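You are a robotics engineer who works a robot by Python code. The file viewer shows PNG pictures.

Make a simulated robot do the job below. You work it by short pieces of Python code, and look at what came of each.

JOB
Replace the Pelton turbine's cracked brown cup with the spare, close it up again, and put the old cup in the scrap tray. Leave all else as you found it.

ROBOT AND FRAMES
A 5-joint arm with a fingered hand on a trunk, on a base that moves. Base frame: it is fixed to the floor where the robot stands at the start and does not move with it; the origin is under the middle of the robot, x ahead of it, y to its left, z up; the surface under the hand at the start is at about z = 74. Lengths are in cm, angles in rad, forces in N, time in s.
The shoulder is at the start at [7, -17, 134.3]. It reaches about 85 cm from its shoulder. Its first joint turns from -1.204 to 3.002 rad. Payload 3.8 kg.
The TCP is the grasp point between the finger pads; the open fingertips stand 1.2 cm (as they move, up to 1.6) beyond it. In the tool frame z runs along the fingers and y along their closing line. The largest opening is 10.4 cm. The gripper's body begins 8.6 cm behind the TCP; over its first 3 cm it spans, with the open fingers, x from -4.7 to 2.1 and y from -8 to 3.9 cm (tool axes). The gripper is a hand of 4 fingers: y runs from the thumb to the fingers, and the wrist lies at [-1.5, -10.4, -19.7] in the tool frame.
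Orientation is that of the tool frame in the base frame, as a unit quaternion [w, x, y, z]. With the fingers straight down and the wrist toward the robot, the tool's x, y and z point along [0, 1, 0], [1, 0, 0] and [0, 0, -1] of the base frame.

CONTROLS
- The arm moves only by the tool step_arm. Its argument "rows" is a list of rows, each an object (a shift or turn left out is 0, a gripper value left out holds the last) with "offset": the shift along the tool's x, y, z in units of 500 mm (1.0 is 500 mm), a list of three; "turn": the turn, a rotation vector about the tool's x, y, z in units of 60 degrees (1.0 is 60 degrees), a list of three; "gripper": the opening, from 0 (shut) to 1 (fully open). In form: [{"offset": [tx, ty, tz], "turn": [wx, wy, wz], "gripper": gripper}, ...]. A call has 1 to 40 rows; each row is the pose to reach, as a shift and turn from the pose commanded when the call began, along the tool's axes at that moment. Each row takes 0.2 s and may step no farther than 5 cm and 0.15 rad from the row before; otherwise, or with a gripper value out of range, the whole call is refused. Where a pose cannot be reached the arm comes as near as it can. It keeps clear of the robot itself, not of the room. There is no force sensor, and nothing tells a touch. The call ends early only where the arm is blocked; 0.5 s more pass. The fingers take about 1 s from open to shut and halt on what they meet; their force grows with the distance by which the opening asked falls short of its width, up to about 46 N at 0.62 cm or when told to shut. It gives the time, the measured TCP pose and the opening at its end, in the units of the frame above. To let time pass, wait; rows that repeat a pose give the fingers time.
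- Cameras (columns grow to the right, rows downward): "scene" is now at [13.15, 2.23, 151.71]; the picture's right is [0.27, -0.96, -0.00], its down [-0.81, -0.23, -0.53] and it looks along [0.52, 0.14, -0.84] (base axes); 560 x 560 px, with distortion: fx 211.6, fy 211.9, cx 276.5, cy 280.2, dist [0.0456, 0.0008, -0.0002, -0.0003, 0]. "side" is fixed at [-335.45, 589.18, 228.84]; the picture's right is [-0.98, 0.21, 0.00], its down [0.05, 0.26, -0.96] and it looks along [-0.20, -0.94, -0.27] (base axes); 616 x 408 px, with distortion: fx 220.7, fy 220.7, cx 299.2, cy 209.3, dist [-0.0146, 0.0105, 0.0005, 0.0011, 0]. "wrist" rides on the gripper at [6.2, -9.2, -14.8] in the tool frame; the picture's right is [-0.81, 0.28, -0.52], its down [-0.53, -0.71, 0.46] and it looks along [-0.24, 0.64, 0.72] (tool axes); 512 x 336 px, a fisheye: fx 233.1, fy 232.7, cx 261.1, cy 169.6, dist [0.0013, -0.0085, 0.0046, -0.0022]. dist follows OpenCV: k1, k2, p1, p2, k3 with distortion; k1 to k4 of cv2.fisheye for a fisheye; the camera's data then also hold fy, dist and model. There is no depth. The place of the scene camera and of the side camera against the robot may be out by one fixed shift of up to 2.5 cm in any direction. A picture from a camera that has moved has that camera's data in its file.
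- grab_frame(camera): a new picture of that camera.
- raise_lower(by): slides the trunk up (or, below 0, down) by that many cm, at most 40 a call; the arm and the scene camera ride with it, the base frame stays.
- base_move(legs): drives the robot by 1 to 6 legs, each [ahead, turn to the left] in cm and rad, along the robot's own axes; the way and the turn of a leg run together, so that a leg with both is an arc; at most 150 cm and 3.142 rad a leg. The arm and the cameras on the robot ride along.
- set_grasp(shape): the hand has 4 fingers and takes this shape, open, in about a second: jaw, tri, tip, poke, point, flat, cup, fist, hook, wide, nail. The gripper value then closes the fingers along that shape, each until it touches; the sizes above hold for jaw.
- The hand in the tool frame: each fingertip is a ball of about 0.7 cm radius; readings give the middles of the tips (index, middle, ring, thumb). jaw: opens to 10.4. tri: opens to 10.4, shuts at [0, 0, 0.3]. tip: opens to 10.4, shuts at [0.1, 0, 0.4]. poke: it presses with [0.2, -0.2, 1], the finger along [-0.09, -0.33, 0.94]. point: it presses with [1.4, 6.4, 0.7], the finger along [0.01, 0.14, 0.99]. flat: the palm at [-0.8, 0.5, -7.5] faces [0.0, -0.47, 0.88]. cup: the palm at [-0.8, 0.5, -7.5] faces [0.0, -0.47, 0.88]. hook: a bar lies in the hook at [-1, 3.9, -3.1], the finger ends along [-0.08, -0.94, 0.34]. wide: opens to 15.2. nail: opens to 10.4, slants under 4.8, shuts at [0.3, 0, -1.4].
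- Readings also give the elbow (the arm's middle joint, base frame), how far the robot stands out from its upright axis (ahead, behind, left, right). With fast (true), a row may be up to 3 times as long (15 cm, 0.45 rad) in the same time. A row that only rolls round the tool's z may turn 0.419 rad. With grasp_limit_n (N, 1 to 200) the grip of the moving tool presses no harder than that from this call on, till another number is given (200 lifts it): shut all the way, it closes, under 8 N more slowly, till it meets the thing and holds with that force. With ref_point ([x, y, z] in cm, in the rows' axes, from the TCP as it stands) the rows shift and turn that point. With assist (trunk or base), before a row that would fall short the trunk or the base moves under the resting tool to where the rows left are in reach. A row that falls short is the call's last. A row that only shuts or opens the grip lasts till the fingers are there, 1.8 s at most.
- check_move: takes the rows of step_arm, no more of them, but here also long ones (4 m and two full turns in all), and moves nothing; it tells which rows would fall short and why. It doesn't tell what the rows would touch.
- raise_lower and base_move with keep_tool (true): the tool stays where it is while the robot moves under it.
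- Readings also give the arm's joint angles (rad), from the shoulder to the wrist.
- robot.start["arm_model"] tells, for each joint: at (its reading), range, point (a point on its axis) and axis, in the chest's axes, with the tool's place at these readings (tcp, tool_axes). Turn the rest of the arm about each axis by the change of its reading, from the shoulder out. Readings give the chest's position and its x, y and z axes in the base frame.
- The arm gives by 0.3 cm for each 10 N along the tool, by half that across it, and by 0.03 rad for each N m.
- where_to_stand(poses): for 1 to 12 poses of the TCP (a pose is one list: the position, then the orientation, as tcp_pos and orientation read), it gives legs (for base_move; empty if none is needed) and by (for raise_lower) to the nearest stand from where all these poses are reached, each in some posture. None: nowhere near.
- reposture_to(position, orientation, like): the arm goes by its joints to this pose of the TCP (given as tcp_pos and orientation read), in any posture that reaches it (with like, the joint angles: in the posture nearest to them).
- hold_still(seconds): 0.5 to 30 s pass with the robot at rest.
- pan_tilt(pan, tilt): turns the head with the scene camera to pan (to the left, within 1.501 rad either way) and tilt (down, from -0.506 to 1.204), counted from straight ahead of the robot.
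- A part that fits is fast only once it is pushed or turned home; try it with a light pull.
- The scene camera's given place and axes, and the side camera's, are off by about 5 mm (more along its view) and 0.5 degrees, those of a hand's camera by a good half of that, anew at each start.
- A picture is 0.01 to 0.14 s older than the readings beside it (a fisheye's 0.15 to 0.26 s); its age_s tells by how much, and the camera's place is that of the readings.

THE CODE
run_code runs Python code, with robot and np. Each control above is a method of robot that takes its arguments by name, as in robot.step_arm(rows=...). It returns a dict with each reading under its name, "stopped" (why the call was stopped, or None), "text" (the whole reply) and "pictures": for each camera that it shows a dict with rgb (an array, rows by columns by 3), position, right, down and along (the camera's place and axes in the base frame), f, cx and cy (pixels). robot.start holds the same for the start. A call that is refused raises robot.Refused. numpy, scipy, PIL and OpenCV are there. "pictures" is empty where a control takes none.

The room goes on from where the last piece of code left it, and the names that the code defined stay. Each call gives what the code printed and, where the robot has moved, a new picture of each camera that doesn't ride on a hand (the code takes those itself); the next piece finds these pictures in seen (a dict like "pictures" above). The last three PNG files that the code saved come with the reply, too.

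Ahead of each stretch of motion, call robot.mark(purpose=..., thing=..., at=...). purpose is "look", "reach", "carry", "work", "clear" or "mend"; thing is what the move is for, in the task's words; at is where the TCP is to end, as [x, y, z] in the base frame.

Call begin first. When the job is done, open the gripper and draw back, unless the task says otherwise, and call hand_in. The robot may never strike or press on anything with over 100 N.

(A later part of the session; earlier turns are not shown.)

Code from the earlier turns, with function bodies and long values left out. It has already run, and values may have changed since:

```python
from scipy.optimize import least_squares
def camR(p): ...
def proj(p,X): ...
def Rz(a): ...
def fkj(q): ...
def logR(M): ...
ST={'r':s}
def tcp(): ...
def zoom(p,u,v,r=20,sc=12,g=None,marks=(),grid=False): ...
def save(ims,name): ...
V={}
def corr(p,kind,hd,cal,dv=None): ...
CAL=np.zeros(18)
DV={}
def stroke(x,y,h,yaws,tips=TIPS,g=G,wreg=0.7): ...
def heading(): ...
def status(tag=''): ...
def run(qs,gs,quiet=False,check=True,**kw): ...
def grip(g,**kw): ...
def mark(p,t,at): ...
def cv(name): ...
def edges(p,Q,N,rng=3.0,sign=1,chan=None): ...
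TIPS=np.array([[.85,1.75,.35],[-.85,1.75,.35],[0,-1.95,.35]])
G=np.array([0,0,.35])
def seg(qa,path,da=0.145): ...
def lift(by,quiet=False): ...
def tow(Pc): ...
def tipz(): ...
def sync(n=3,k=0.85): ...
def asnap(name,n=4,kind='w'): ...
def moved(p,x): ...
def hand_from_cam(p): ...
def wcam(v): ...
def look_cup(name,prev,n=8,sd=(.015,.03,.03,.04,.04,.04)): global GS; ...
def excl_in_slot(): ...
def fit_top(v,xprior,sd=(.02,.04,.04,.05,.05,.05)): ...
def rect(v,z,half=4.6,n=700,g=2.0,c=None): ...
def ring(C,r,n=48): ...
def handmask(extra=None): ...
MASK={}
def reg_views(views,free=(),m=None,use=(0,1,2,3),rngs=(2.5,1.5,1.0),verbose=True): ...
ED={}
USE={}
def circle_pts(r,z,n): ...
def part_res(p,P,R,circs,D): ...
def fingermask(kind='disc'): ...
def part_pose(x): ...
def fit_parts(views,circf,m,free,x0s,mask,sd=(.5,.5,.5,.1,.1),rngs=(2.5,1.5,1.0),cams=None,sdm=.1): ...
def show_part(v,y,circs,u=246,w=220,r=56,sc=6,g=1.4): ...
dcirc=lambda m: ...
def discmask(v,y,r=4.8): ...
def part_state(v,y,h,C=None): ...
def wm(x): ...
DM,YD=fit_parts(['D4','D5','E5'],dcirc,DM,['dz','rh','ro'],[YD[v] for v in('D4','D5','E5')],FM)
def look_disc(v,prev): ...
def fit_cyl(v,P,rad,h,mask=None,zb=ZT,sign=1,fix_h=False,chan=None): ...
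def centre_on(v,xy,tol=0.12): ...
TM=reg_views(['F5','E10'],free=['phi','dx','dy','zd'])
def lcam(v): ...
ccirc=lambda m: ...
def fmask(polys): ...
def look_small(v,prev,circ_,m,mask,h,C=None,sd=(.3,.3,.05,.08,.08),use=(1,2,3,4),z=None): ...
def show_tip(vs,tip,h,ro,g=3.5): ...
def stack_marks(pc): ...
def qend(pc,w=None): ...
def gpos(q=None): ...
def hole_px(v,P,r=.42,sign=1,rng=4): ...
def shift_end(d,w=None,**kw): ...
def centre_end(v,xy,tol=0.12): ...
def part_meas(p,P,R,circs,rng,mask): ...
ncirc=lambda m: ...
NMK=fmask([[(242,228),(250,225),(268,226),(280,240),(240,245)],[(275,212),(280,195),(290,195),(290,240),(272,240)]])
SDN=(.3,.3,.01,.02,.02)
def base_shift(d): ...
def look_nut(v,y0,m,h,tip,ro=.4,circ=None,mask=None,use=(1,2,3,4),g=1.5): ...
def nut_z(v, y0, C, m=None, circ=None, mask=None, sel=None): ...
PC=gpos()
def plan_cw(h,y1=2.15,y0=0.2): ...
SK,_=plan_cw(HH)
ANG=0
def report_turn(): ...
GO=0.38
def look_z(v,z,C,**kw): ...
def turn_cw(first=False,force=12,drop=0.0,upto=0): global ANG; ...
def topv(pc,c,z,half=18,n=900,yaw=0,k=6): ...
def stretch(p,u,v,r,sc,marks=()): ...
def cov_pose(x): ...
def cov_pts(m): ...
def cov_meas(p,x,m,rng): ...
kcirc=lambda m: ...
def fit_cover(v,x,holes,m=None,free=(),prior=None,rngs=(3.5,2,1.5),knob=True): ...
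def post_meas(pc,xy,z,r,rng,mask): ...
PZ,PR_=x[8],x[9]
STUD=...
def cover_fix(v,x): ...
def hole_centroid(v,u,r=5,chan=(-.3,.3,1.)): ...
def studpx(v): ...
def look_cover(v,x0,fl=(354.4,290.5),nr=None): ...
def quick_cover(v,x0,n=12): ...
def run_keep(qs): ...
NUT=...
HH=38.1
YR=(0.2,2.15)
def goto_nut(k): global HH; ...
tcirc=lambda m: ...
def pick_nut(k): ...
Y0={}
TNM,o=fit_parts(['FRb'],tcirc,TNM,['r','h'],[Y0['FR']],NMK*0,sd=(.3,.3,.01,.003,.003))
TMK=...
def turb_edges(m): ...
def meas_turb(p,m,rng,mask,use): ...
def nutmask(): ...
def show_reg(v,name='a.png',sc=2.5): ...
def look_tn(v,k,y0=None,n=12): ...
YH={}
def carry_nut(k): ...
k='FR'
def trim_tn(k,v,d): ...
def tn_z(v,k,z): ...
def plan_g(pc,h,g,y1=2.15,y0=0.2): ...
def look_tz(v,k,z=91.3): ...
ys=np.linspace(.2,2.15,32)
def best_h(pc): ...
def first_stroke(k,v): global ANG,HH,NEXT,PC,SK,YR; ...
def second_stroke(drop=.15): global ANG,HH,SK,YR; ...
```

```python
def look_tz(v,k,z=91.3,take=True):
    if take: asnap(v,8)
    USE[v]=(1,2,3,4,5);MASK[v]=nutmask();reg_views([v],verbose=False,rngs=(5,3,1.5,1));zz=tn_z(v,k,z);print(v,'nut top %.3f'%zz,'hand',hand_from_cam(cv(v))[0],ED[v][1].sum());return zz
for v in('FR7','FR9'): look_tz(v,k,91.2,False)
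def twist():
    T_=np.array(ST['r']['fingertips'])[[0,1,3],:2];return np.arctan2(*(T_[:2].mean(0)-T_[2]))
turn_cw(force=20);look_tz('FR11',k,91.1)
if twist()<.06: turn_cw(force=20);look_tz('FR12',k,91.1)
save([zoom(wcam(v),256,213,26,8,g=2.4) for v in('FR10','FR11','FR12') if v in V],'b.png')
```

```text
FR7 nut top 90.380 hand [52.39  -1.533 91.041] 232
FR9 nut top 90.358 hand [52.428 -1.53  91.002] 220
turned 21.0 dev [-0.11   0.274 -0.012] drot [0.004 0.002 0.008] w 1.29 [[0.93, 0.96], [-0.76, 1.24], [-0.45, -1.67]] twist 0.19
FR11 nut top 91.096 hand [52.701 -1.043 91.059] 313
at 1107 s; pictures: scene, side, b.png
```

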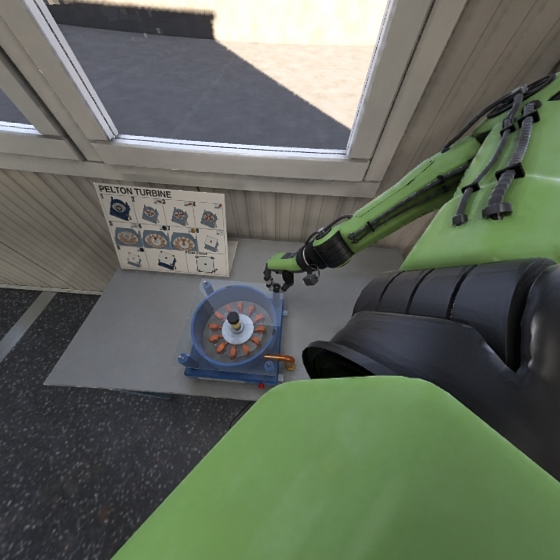

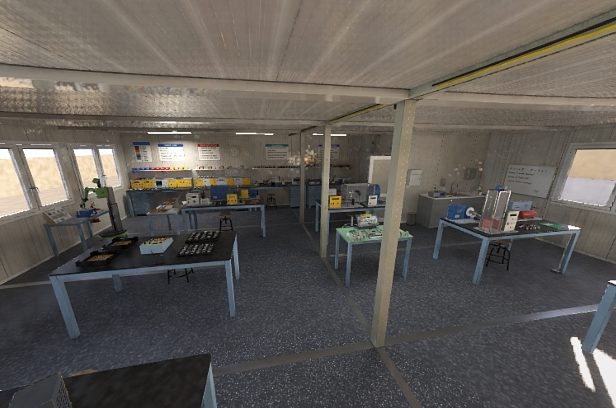

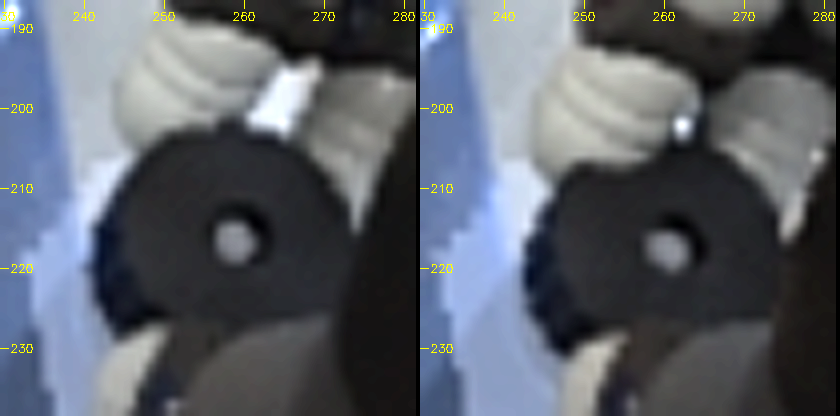

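```python
def reg_from(v,ref,rngs=(2.5,1.5,1)):
    p0=corr(*V[v],CAL);pr=cv(ref);x=np.r_[logR(camR(pr)@camR(p0).T),pr['position']-p0['position']];x0=x.copy();X,T,K=turb_edges(TM)
    for rng in rngs:
        Tg,N,ok,_=meas_turb(moved(p0,x),TM,rng,MASK[v],USE[v])
        x=least_squares(lambda d:np.r_[((proj(moved(p0,d),X[ok])-Tg[ok])*N[ok]).sum(1)/.4,(d-x0)[:3]/.004,(d-x0)[3:]/.15],x,loss='cauchy',f_scale=1.5).x
    DV[v]=x;ED[v]=(Tg,ok)
def look_tz(v,k,z=91.3,take=True,ref=None):
    if take: asnap(v,8)
    USE[v]=(1,2,3,4,5);MASK[v]=nutmask();reg_views([v],verbose=False)
    if ref:
        a=(DV[v],ED[v]);reg_from(v,ref)
        if a[1][1].sum()>ED[v][1].sum(): DV[v],ED[v]=a
    zz=tn_z(v,k,z);print(v,'nut top %.3f'%zz,'hand',hand_from_cam(cv(v))[0],ED[v][1].sum());return zz
for v in('FR7','FR9'): look_tz(v,k,91.2,False,'FR8')
def snug(k,drop=.15):
    turn_cw(force=24,upto=22,drop=drop);look_tz(k+'s',k,91.1)
def leave_nut(k):
    mark('clear','thumb nut',[STUD[k][0],STUD[k][1],94.3]);grip(0.40,quiet=True);lift(94.3-tipz());look_tz(k+'z',k,91.1)
snug('FR');tw_=twist()
if tw_>.07:
    leave_nut('FR');sync(3);goto_nut('NL')
    pc=cv('FRz');uv=proj(pc,STUD['FR'])[0];save([zoom(wcam('FRs'),256,213,26,8,g=2.4),zoom(pc,uv[0],uv[1],26,8,g=2)],'b.png')
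```

```text
FR7 nut top 91.043 hand [52.802 -1.319 91.221] 91
FR9 nut top 91.009 hand [52.598 -1.064 90.646] 98
turned 21.6 dev [-0.491  0.151  0.05 ] drot [0.    0.01  0.019] w 1.09 [[0.95, 0.46], [-0.94, 1.23], [-0.61, -2.12]] twist 0.20
FRs nut top 91.182 hand [52.335 -1.237 90.999] 167
lift t 1117.3 tcp [52.49 -1.08 94.21] w 4.36 dq [-0.     0.002  0.005 -0.003  0.002] drot [-0.003  0.004  0.004] chest [  9.559  -8.07  132.138] [9.73, -8.37, 132.09]
FRz nut top 91.137 hand [52.538 -1.216 94.358] 166
sync 3 [0.002 0.005 0.002 0.009 0.001]
[[-28.823267427428114, 0.13022956525698878]] [ -8.586 -30.525   0.95 ] -1.2630373985665564
drive t 1119.4 tcp [ 33.17 -17.74  94.13] w 4.36 dq [ 0.    -0.003  0.003 -0.011  0.003] drot [-0.001 -0.004 -0.008] chest [ -8.21  -30.507 131.924] [-8.2, -30.44, 132.03]
 t 1120.8 tcp [ 33.39 -17.51  94.21] w 4.36 dq [-0.002 -0.002  0.004 -0.012  0.005] drot [-0.001 -0.004 -0.007] chest [ -8.257 -30.563 131.929] [-8.31, -30.46, 132.25]
lift t 1123.1 tcp [ 33.36 -17.5   79.16] w 4.36 dq [-0.    -0.002  0.004 -0.012  0.006] drot [ 0.    -0.006 -0.009] chest [ -8.286 -30.557 116.879] [-8.4, -30.53, 116.94]
at 1123 s; pictures: scene, side, a.png, b.png
```

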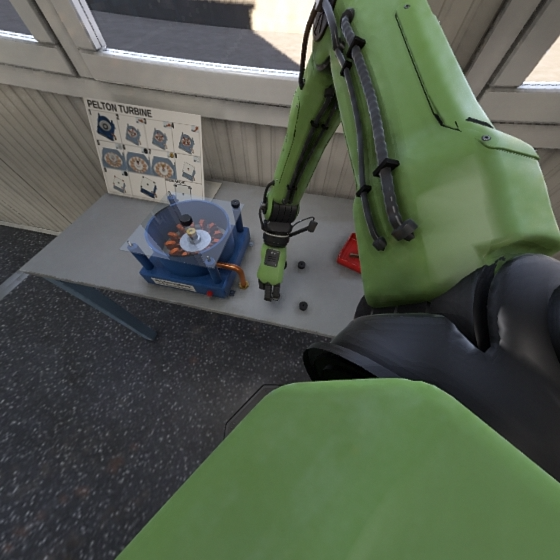

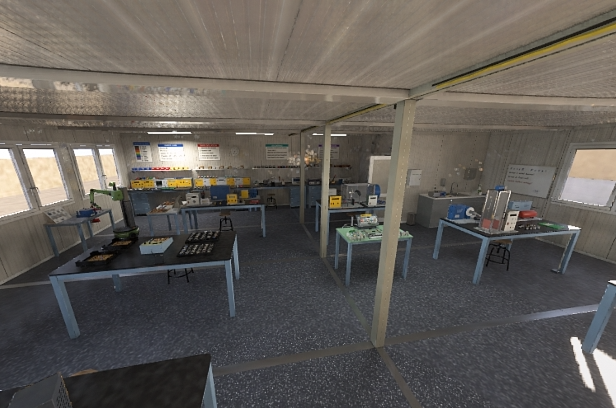

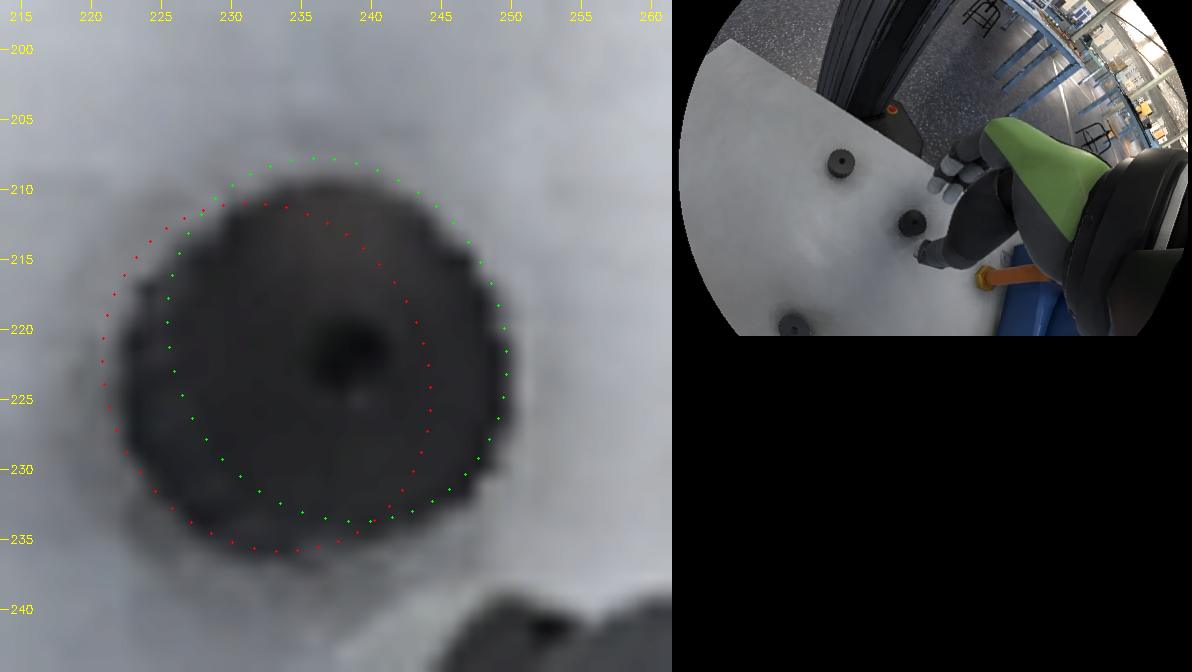

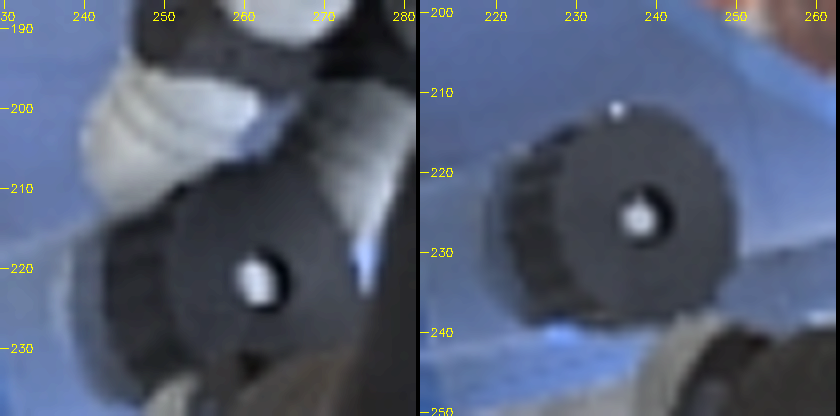

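```python
sync(2,1.0);GC3=np.array([0.0,0.0,0.45]);k='NL'
def pick_nut(k):
    P=NUT[k];x=fit_cyl(k+'a',P,1.25,1.15,zb=P[2]-1.15,fix_h=True);centre_end(k+'a',x,tol=.16)
    lift(75.25-0.5*(tipz()+tcp()[2]));asnap(k+'b',10)
    run([ST['q']]*4,[0]*4,check=False,grasp_limit_n=12);asnap(k+'c',10);print(ST['r']['fingertips'],'tipz',tipz())
    zt_=(Rz(heading())@fkj(ST['q'])[1]).T[:,2];Y0[k]=np.array([0.05,0.03,np.mean([tipz(),tcp()[2]])+.12-75.5,zt_[1],-zt_[0]]);print(Y0[k])
    _,o=fit_parts([k+'b'],tcirc,TNM,[],[Y0[k]],NMK*0,sd=(.3,.3,.01,.003,.003),rngs=(4,2,1));YD.update(o)
    _,o=fit_parts([k+'c'],tcirc,TNM,[],[np.r_[YD[k+'b'][:2],Y0[k][2:]]],TMK,sd=SDN,rngs=(3,1.5,1));YD.update(o)
    save([show_part(v,YD[v],tcirc(TNM)+[(.31,0,16)],256,216,22,12,2.6) for v in(k+'b',k+'c')],'c.png')
    assert 1.35<ST['r']['gripper_width']<2.15 and np.abs(YD[k+'c'][:2]).max()<.45
pick_nut(k)
bot,ax,ab=carry_nut(k)
```

```text
sync 2 [-0.001 -0.002  0.004 -0.012  0.005]
NLa cyl [ 33.234 -17.583   1.231   1.15 ] 72
off [-0.361 -0.207]
shift [-0.36 -0.21] q [-1.108  2.494  1.888  0.614  0.471] tilt [ 0.029 -0.024]
 t 1124.3 tcp [ 32.86 -17.86  79.27] w 4.36 dq [ 0.003 -0.003  0.002  0.002  0.   ] drot [ 0.003  0.004 -0.004] chest [ -8.447 -30.674 116.996] [-8.37, -30.59, 116.97]
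lift t 1125.4 tcp [ 32.92 -17.82  75.32] w 4.36 dq [ 0.    -0.003  0.     0.002 -0.003] drot [0.003 0.004 0.001] chest [ -8.387 -30.634 113.046] [-8.27, -30.63, 113.07]
 t 1127.8 tcp [ 32.92 -17.83  75.32] w 1.72 dq [ 0.    -0.003  0.    -0.    -0.003] drot [0.003 0.004 0.001] chest [ -8.387 -30.645 113.046] [-8.27, -30.64, 113.08]
[[0.89, 1.31, 0.34], [-0.86, 1.47, 0.44], [-2.44, -0.66, -6.35], [-0.04, -1.97, 0.32]] tipz 75.28475465420463
[ 0.05   0.03  -0.078 -0.036  0.011]
NLb [-0.198  0.101  0.144 -0.037  0.011] sd [0.028 0.045 0.07  0.003 0.003] [21, 31] 0.27
NLc [-0.222  0.011 -0.077 -0.028  0.011] sd [0.016 0.019 0.01  0.02  0.018] [13, 10] 0.23
lift t 1130.3 tcp [ 32.96 -17.73  93.54] w 1.69 dq [ 0.003 -0.005  0.     0.004 -0.002] drot [ 0.004  0.005 -0.003] chest [ -8.347 -30.545 131.266] [-8.34, -30.5, 131.36]
[[23.047500040465728, 0.44459212436432477]] [ 0.432 -9.425  1.401] 9.301689188028206
drive t 1132.5 tcp [32.28 19.92 93.56] w 1.69 dq [ 0.003 -0.003 -0.001  0.009  0.   ] drot [-0.003  0.006  0.001] chest [  0.376  -9.28  131.286] [0.53, -9.13, 131.31]
NLd [-0.226  0.037 -0.077  0.035  0.013] sd [0.014 0.025 0.01  0.038 0.018] [13, 12] 0.24
NLd [ 0.002  0.002 -0.004  0.238 -0.222  0.018] [(54, 0.23), (34, 0.26), (45, 0.32)]
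NLd top [32.548 20.051 93.9  ] bottom offset [ 0.408 -0.041] z 92.35 axis [-0.058 -0.024]
hand [32.671 19.859 93.821] tipz 93.67 post edges 14
at 1133 s; pictures: scene, side, c.png, b.png, a.png
```

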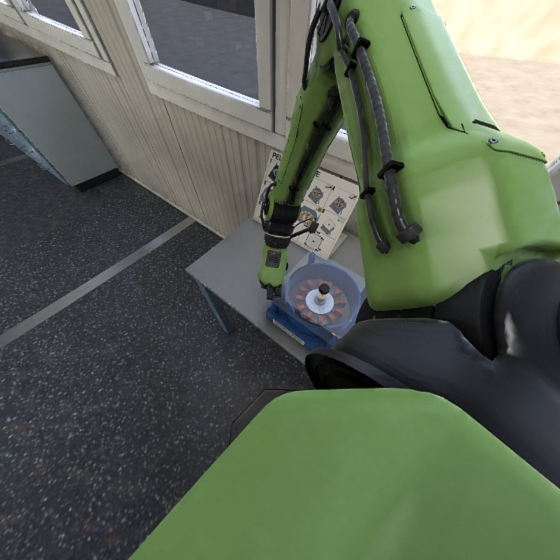

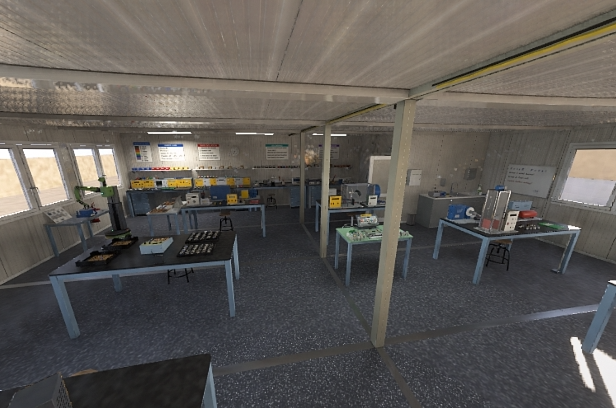

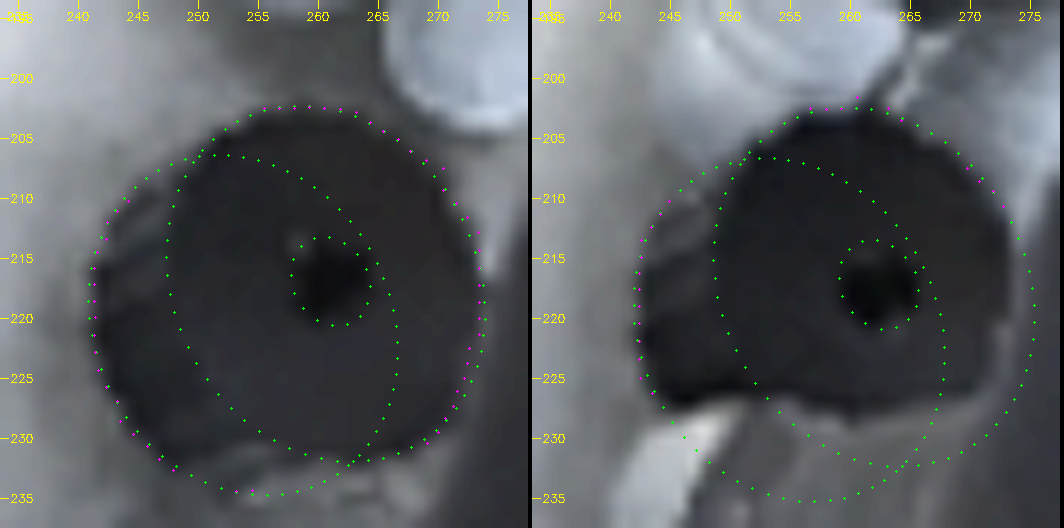

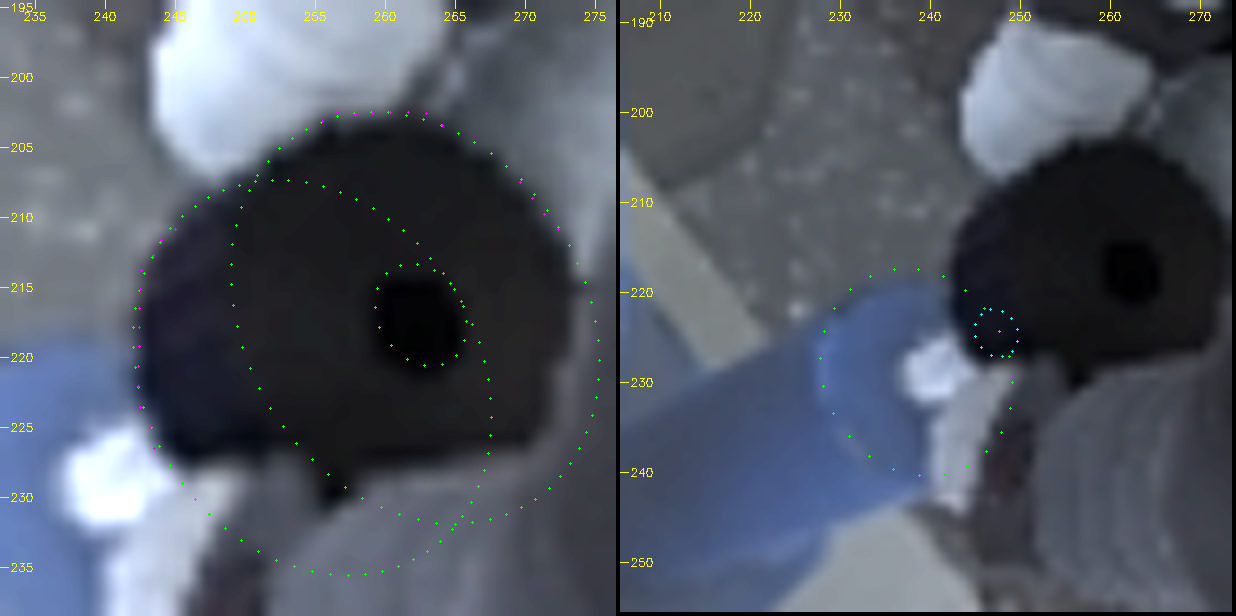

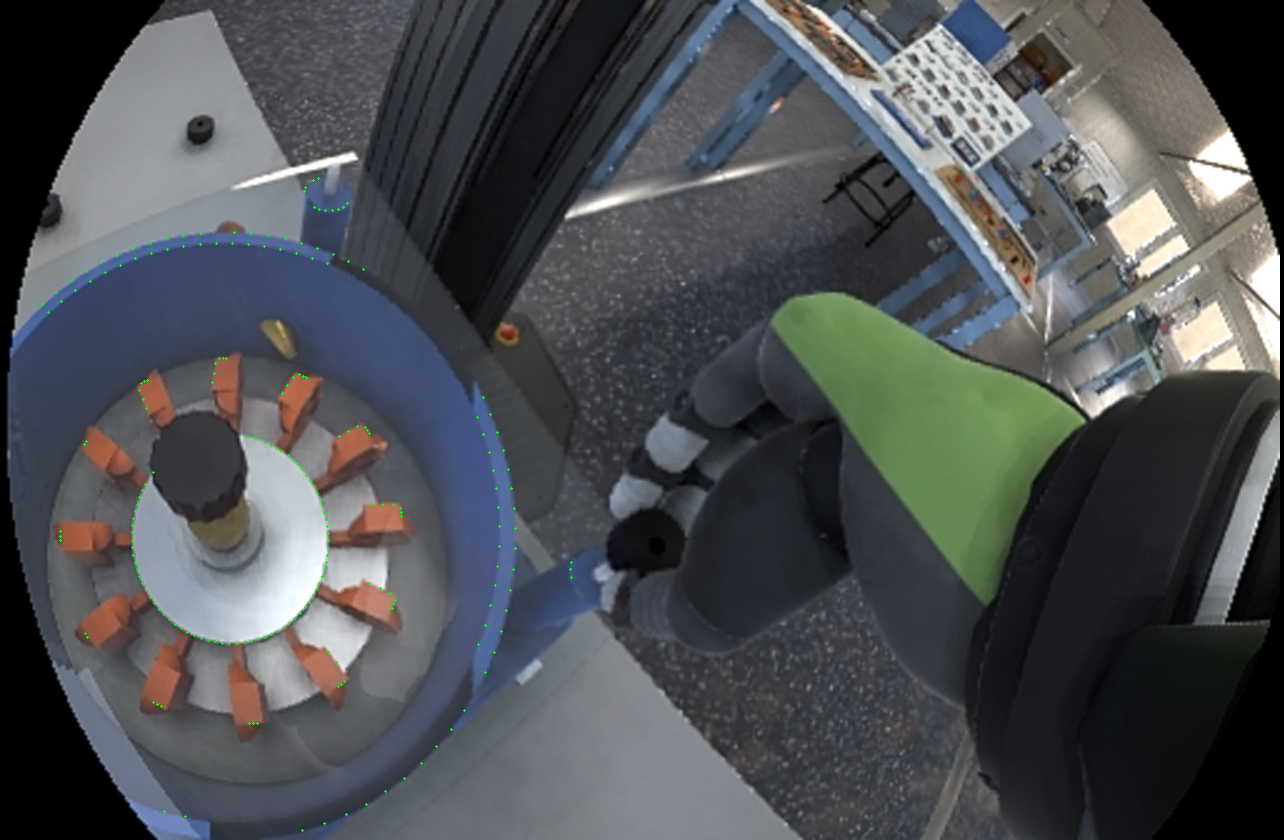

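```python
def side_pts(p,k):
    c=STUD[k][:2];d=p['position'][:2]-c;L=np.linalg.norm(d);a=np.arctan2(d[1],d[0]);b=np.arccos(PR_/L);X=[];N=[]
    for s_ in(1,-1):
        n=np.array([np.cos(a+s_*b),np.sin(a+s_*b),0])
        for z in np.linspace(82,88.6,14): X.append(np.r_[c,z]+PR_*n);N.append(n)
    return np.array(X),np.array(N)
def side_meas(p,k,rng,mask):
    X,Nw=side_pts(p,k);Q=proj(p,X);D=proj(p,X+[0,0,.05])-Q;D/=np.linalg.norm(D,axis=1)[:,None];N=np.c_[-D[:,1],D[:,0]];N*=np.sign(((proj(p,X+.05*Nw)-Q)*N).sum(1))[:,None]
    o0,s0=edges(p,Q,N,rng,chan=[1.,.2,-1.1]);o1,s1=edges(p,Q,N,rng,sign=0);off=np.where(s0>8,o0,o1);st=np.where(s0>8,s0,s1)
    ok=(st>6)&(np.abs(off)<rng-.05)&(mask[np.clip(Q[:,1].astype(int),0,335),np.clip(Q[:,0].astype(int),0,511)]==0);return X,Q+off[:,None]*N,N,ok
def reg2(v,k,verbose=True):
    p0=corr(*V[v],CAL);X,T,K=turb_edges(TM);mask=nutmask();best=None
    starts=[np.zeros(6)]+[np.r_[0,0,0,a,b,0] for a,b in((.25,0),(-.25,0),(0,.25),(0,-.25))]
    for x in starts:
        for rng,use in((3.5,(1,4,5)),(2,(1,4,5)),(1.5,(1,2,3,4,5)),(1,(1,2,3,4,5))):
            p=moved(p0,x);Tg,N,ok,_=meas_turb(p,TM,rng,mask,use);Xs,Ts,Ns,oks=side_meas(p,k,rng,mask)
            f=lambda d:np.r_[((proj(moved(p0,d),X[ok])-Tg[ok])*N[ok]).sum(1)/.45,((proj(moved(p0,d),Xs[oks])-Ts[oks])*Ns[oks]).sum(1)/.3,d[:3]/.003,d[3:]/.12]
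            r=least_squares(f,x,loss='cauchy',f_scale=1.5);x=r.x
        sc_=np.exp(-r.fun[:-6]**2/2).sum()-.5*(r.fun[-6:]**2).sum()
        if best is None or sc_>best[0]: best=(sc_,x,Tg,ok,oks,r.fun[ok.sum():-6]*.3,np.nonzero(oks)[0])
    DV[v]=best[1];ED[v]=(best[2],best[3])
    if verbose: print(v,DV[v],'score %.0f'%best[0],[int((best[3]&(K==j)).sum()) for j in range(1,6)],'sides',[(int(m_.sum()),round(float(np.median(best[5][m_])),2)) for m_ in(best[6]<14,best[6]>=14) if m_.any()])
def show_tn(v,k):
    pc=cv(v);save([show_part(v,YD[v],tcirc(TNM)+[(.31,0,16)],255,217,22,14,2.2),zoom(pc,232,226,34,9,g=1.6,marks=[(proj(pc,ring(STUD[k],.25,12)),(0,255,255)),(proj(pc,ring(np.r_[STUD[k][:2],89.5],.3,12)),(255,0,0)),(proj(pc,ring(np.r_[STUD[k][:2],PZ],PR_,24)),(0,255,0)),(proj(pc,side_pts(pc,k)[0]),(0,255,0))])],'b.png')
SDN=(.3,.3,.01,.02,.02)
tcirc=lambda m:[(m['r'],-m['h'],64,1,1),(m['r'],0,64,-1,1)]
def fit_tn(v,y0):
    # silhouette, and the dark bore on the top face
    c2=lambda m:tcirc(m)+[(m['ro'],0,20,0,1)];p=wcam(v);im=p['rgb'].astype(float);u=proj(p,y0[:3])[0];yy,xx=np.mgrid[:336,:512];w=np.clip((7-np.hypot(xx-u[0],yy-u[1]))/1.5,0,1)[...,None];p['rgb']=im*(1+1.5*w*0)
    _,o=fit_parts([v],c2,TNM,[],[y0],TMK,sd=(.3,.3,.01,.012,.012),rngs=(2.5,1.25,1),cams=[p]);YD.update(o)
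def look_tn(v,k,y0=None,n=12,take=True):
    if take: asnap(v,n)
    fit_tn(v,YH[k] if y0 is None else y0);reg2(v,k);s=part_state(v,YD[v],1.55,STUD[k]);print('hand',hand_from_cam(cv(v))[0],'tipz %.2f'%tipz());show_tn(v,k);return s
for v in('FRd','FRe','FRf','FRg'): look_tn(v,'FR',take=False)
bot,ax,ab=look_tn('NLd',k,take=False);show_reg('NLd')
```

```text
FRd [ 0.387 -0.027 -0.139 -0.045 -0.   ] sd [0.01  0.01  0.01  0.01  0.014] [15, 27, 20] 0.26
FRd [ 0.001 -0.001 -0.002  0.044  0.105 -0.004] score 79 [0, 26, 33, 0, 33] sides [(12, -0.05), (5, -0.73)]
FRd top [52.739 -1.223 93.921] bottom offset [-0.014 -0.061] z 92.37 axis [-0.001 -0.01 ]
hand [52.785 -0.836 93.785] tipz 93.67
FRe [ 0.39  -0.027 -0.14  -0.048  0.001] sd [0.011 0.011 0.01  0.01  0.014] [15, 25, 18] 0.31
FRe [ 0.002  0.001  0.003  0.077  0.11  -0.008] score 67 [0, 23, 30, 0, 14] sides [(8, -0.28), (12, -0.13)]
FRe top [52.849 -1.182 92.653] bottom offset [ 0.09  -0.021] z 91.10 axis [ 0.003 -0.009]
hand [52.893 -0.792 92.516] tipz 93.67
FRf [ 0.392 -0.032 -0.14  -0.048  0.002] sd [0.01  0.01  0.01  0.01  0.013] [15, 27, 20] 0.21
FRf [ 0.002  0.     0.003  0.049  0.028 -0.022] score 78 [0, 25, 31, 0, 25] sides [(6, -0.19), (12, -0.16)]
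FRf top [52.794 -1.103 92.748] bottom offset [0.038 0.055] z 91.20 axis [ 0.    -0.007]
hand [52.833 -0.711 92.61 ] tipz 93.67
FRg [ 0.412 -0.009 -0.141 -0.041 -0.011] sd [0.014 0.012 0.01  0.013 0.023] [15, 26, 15] 0.24
FRg [ 0.002 -0.001  0.002 -0.024  0.044 -0.094] score 76 [0, 27, 33, 0, 20] sides [(7, -0.28), (10, -0.17)]
FRg top [52.794 -1.106 91.97 ] bottom offset [0.048 0.07 ] z 90.42 axis [-0.006 -0.019]
hand [52.859 -0.698 91.832] tipz 93.67
NLd [-0.235 -0.022 -0.077 -0.037  0.015] sd [0.009 0.011 0.01  0.011 0.011] [13, 11, 20] 0.19
NLd [ 0.003 -0.001  0.002  0.114 -0.253  0.04 ] score 181 [51, 32, 45, 75, 16] sides [(3, -0.25), (13, 0.07)]
NLd top [32.499 20.008 93.899] bottom offset [ 0.261 -0.128] z 92.35 axis [0.005 0.004]
hand [32.573 19.786 93.818] tipz 93.67
at 1133 s; pictures: b.png, a.png
```

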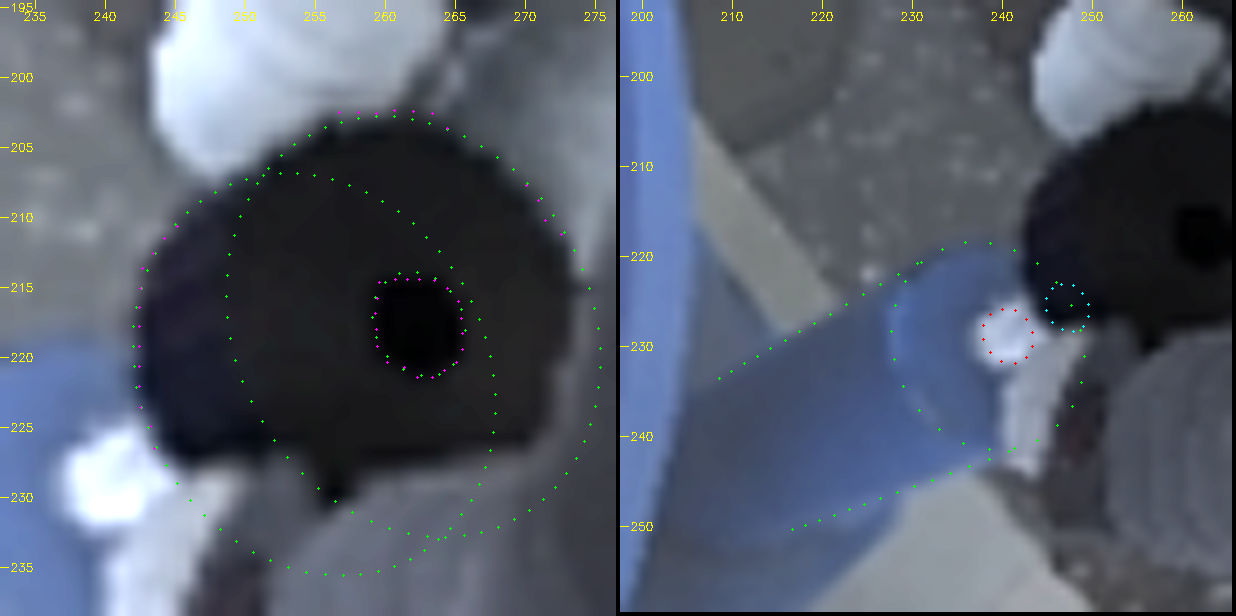

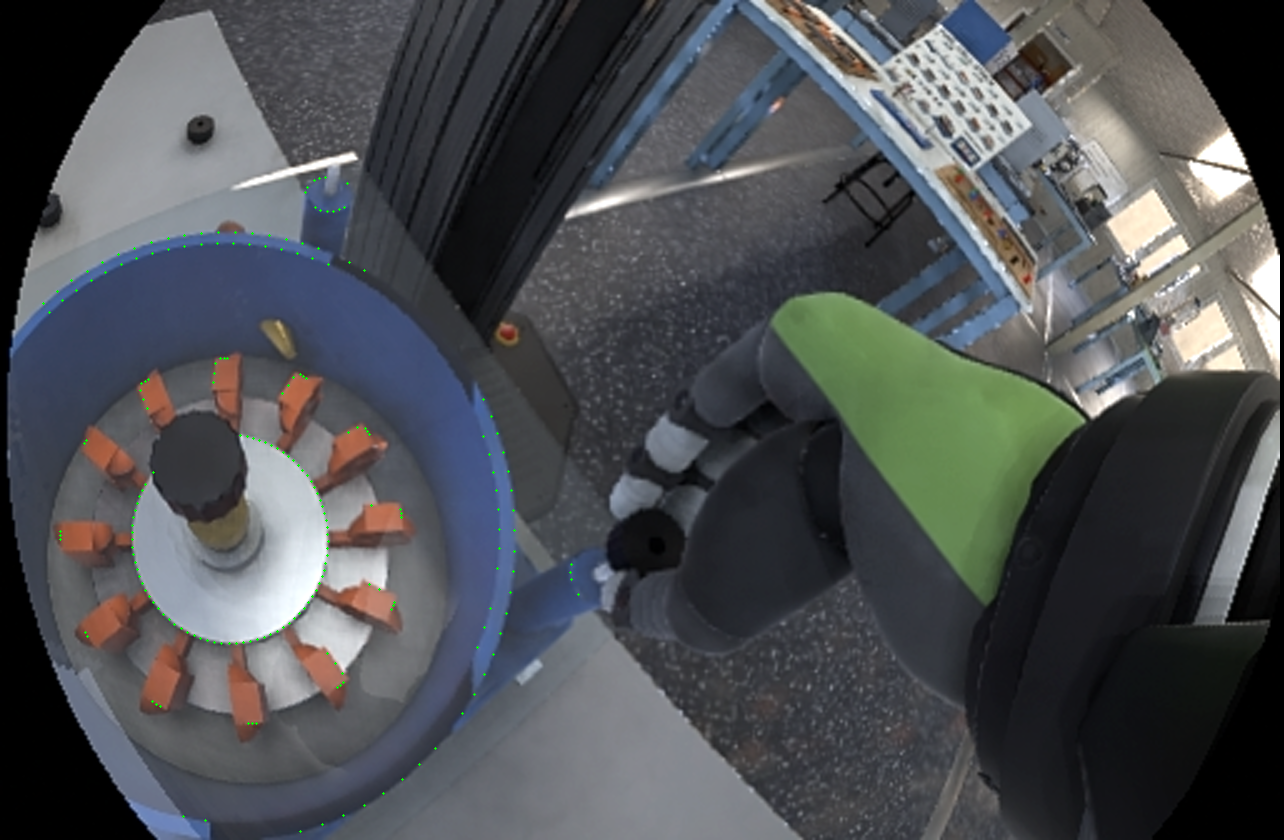

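```python
print(status())
print(k,bot,ax,ab,YH,YD.get('NLd'))
```

```text
t 1133.0 tcp [32.36 19.89 93.68] w 1.69 dq [ 0.003 -0.003 -0.001  0.009  0.   ] drot [-0.002  0.005  0.001] chest [  0.456  -9.31  131.406] [0.51, -9.33, 131.35]
None
NL [32.491 20.002 92.349] [0.005 0.004 1.   ] [-0.212  0.036  1.472] {'FR': array([ 0.379, -0.021, -0.141, -0.048,  0.009]), 'NL': array([-0.222,  0.011, -0.078, -0.036,  0.011])} [-0.235 -0.022 -0.077 -0.037  0.015]
at 1133 s; pictures: none, as the robot has not moved
```

```python
YH[k][:2]=YD['NLd'][:2]
mark('carry','thumb nut',[STUD[k][0],STUD[k][1],92.4])
bot,ax,ab=trim_tn(k,'NLe',[-.24,.12])
```

```text
nudge dz 0.38
 t 1133.5 tcp [32.21 19.96 93.98] w 1.69 dq [ 0.003 -0.003 -0.001  0.008  0.001] drot [-0.002  0.005  0.001] chest [  0.552  -9.366 131.325] [0.5, -9.38, 131.35]
NLe [-0.23  -0.022 -0.077 -0.039  0.016] sd [0.009 0.011 0.01  0.011 0.011] [13, 11, 20] 0.21
NLe [ 0.    -0.004 -0.     0.067 -0.032 -0.099] score 192 [53, 32, 46, 75, 15] sides [(11, -0.37), (14, -0.06)]
NLe top [32.29  20.177 94.065] bottom offset [0.056 0.032] z 92.51 axis [0.002 0.01 ]
hand [32.363 19.959 93.985] tipz 94.05
at 1134 s; pictures: scene, side, b.png
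```

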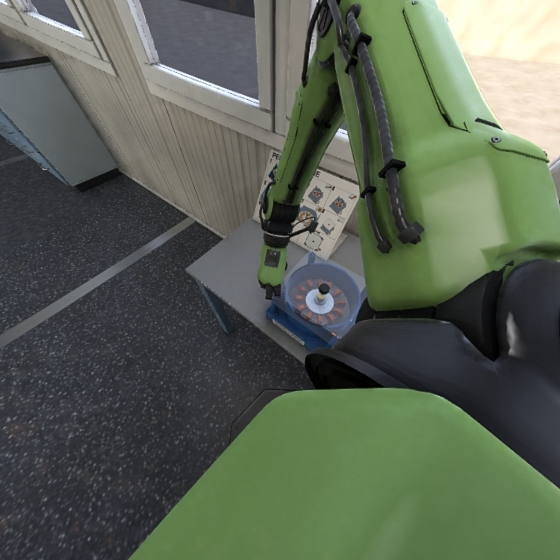

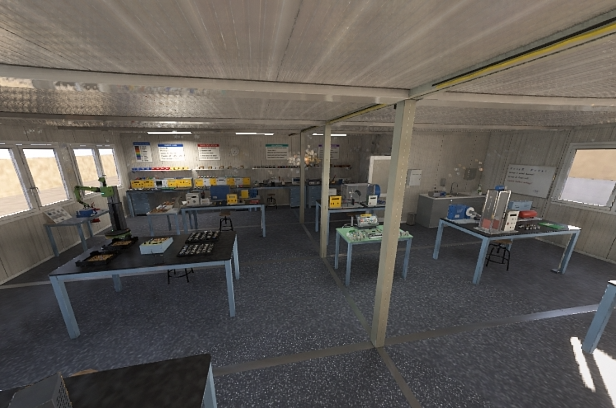

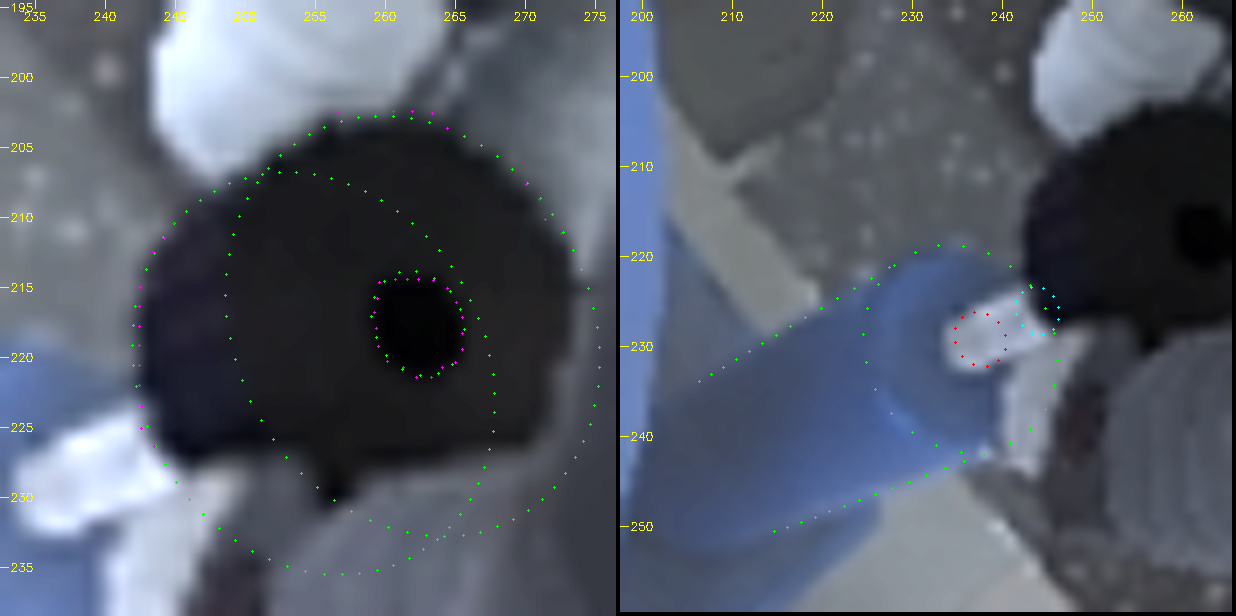

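```python
mark('carry','thumb nut',[STUD[k][0],STUD[k][1],92.45])
lift(91.1-bot[2]-0.05);bot,ax,ab=look_tn('NLf',k)
```

```text
lift t 1134.4 tcp [32.19 20.02 92.68] w 1.69 dq [ 0.006 -0.003 -0.001  0.012  0.003] drot [-0.002  0.007  0.001] chest [  0.533  -9.307 130.025] [0.46, -9.47, 129.75]
NLf [-0.229 -0.022 -0.078 -0.04   0.02 ] sd [0.01  0.011 0.01  0.011 0.014] [13, 11, 20] 0.21
NLf [-0.001 -0.003 -0.002  0.119 -0.009 -0.085] score 184 [52, 31, 44, 74, 17] sides [(7, -0.57), (14, 0.01)]
NLf top [32.255 20.25  92.739] bottom offset [0.018 0.101] z 91.19 axis [0.004 0.012]
hand [32.327 20.032 92.658] tipz 92.52
at 1134 s; pictures: scene, side, b.png
```

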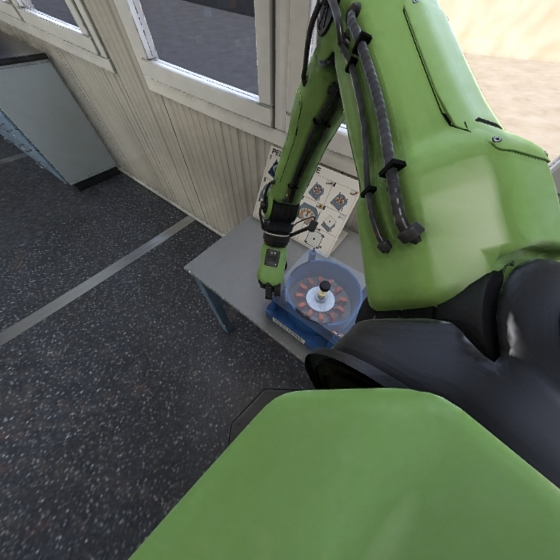

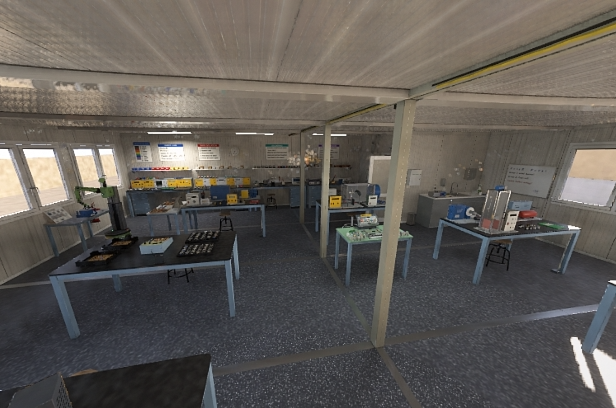

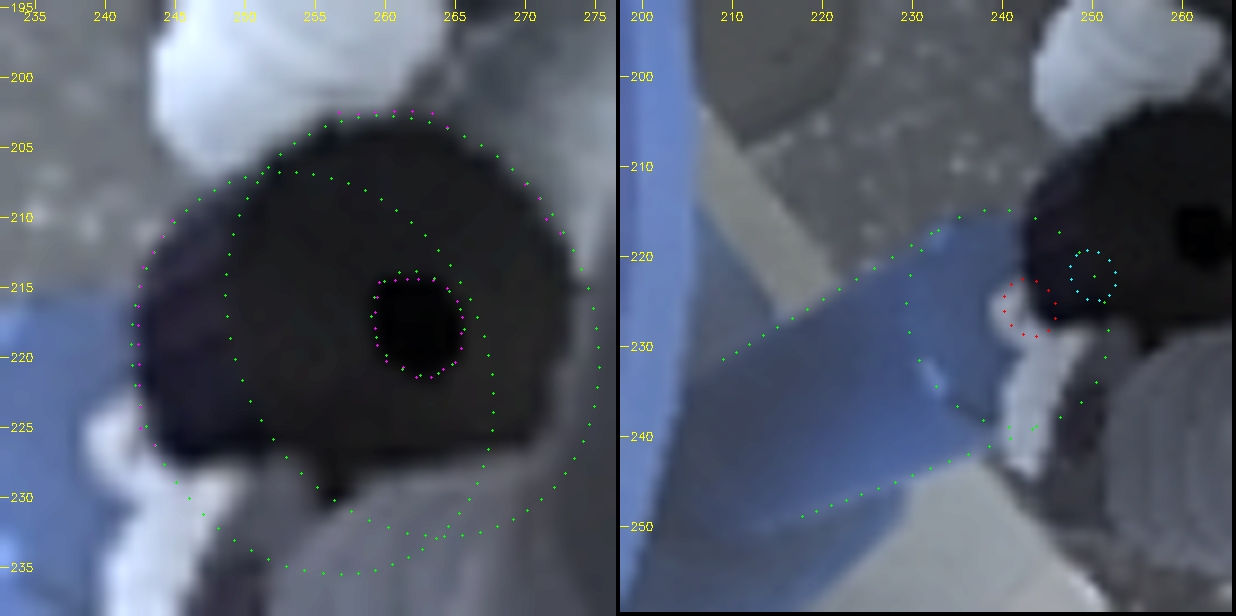

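```python
show_tip(['NLd','NLe','NLf'],STUD[k],1.55,.31,2.5)
```

```text
NLd tip [247.245 225.687] hole bottom [252.864 222.266] top [262.463 217.626] along -0.95 cm, across 0.05 cm
NLe tip [243.912 226.054] hole bottom [252.805 222.198] top [262.415 217.595] along -1.41 cm, across -0.03 cm
NLf tip [250.087 222.143] hole bottom [252.743 222.143] top [262.405 217.59 ] along -0.35 cm, across -0.10 cm
at 1134 s; pictures: none, as the robot has not moved
```

```python
bot,ax,ab=trim_tn(k,'NLg',[-.02,-.11])
```

```text
nudge dz -0.12
 t 1134.9 tcp [32.06 19.91 92.43] w 1.69 dq [ 0.004 -0.004 -0.001  0.011  0.001] drot [-0.002  0.007  0.001] chest [  0.423  -9.308 129.894] [0.5, -9.46, 129.76]
NLg [-0.231 -0.021 -0.078 -0.039  0.016] sd [0.01  0.011 0.01  0.011 0.011] [13, 11, 20] 0.22
NLg [-0.001 -0.001  0.002  0.091 -0.11   0.086] score 176 [52, 30, 42, 73, 14] sides [(5, -0.25), (13, 0.01)]
NLg top [32.255 20.147 92.644] bottom offset [0.014 0.001] z 91.09 axis [0.007 0.01 ]
hand [32.328 19.928 92.563] tipz 92.40
at 1135 s; pictures: scene, side, b.png
```

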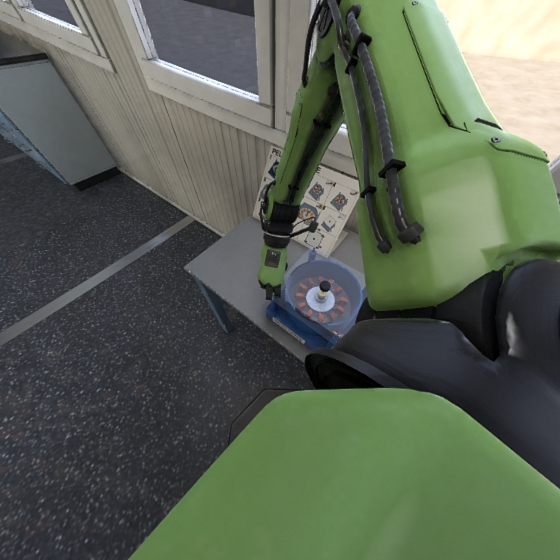

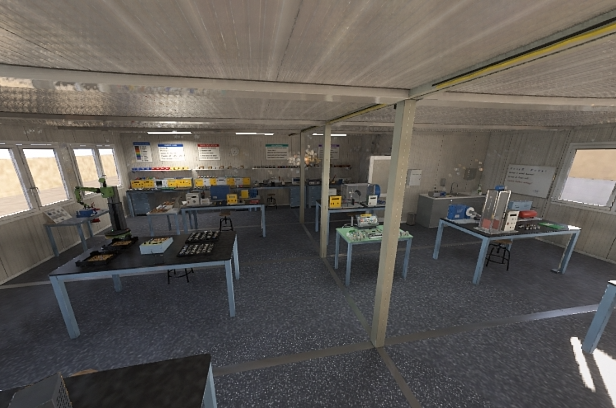

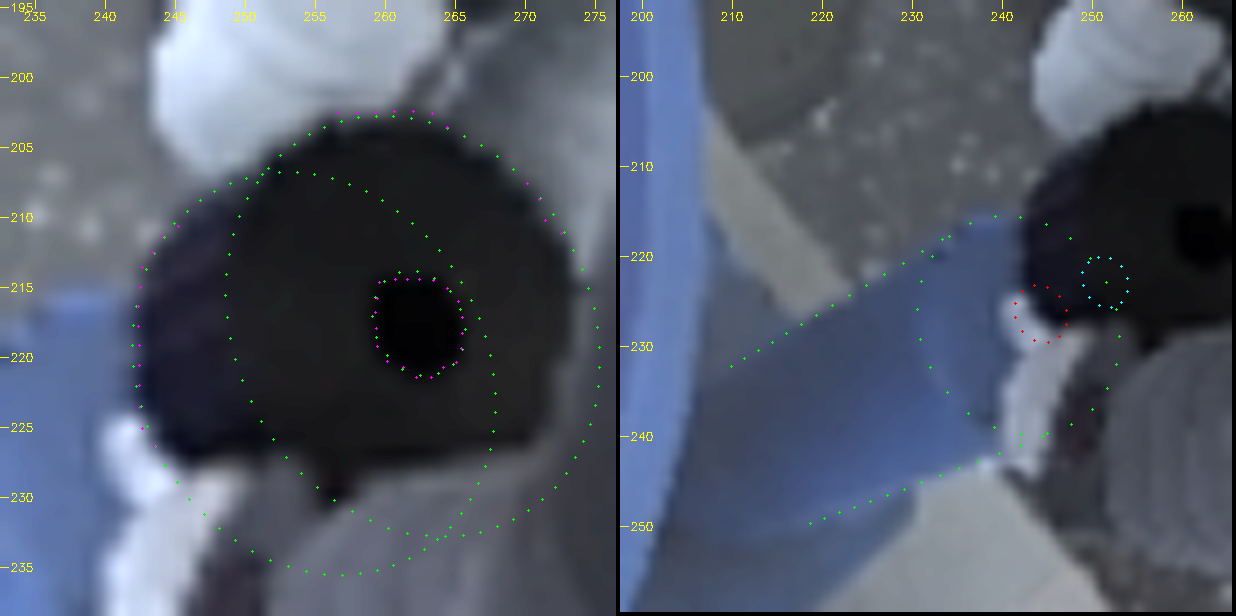

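```python
mark('work','thumb nut',[STUD[k][0],STUD[k][1],91.2])
lift(90.4-bot[2]);bot,ax,ab=look_tn('NLh',k)
```

```text
lift t 1135.6 tcp [32.22 20.01 91.8 ] w 1.68 dq [ 0.004 -0.004 -0.001  0.01   0.001] drot [-0.002  0.005  0.001] chest [  0.584  -9.208 129.264] [0.58, -9.37, 129.29]
NLh [-0.251 -0.017 -0.077 -0.043  0.002] sd [0.009 0.011 0.01  0.013 0.013] [13, 10, 20] 0.15
NLh [-0.002 -0.002 -0.     0.044 -0.137  0.003] score 175 [52, 26, 42, 75, 13] sides [(2, -0.12), (12, 0.21)]
NLh top [32.242 20.131 91.951] bottom offset [-0.011  0.001] z 90.40 axis [0.015 0.   ]
hand [32.327 19.895 91.872] tipz 91.75
at 1136 s; pictures: scene, side, b.png
```

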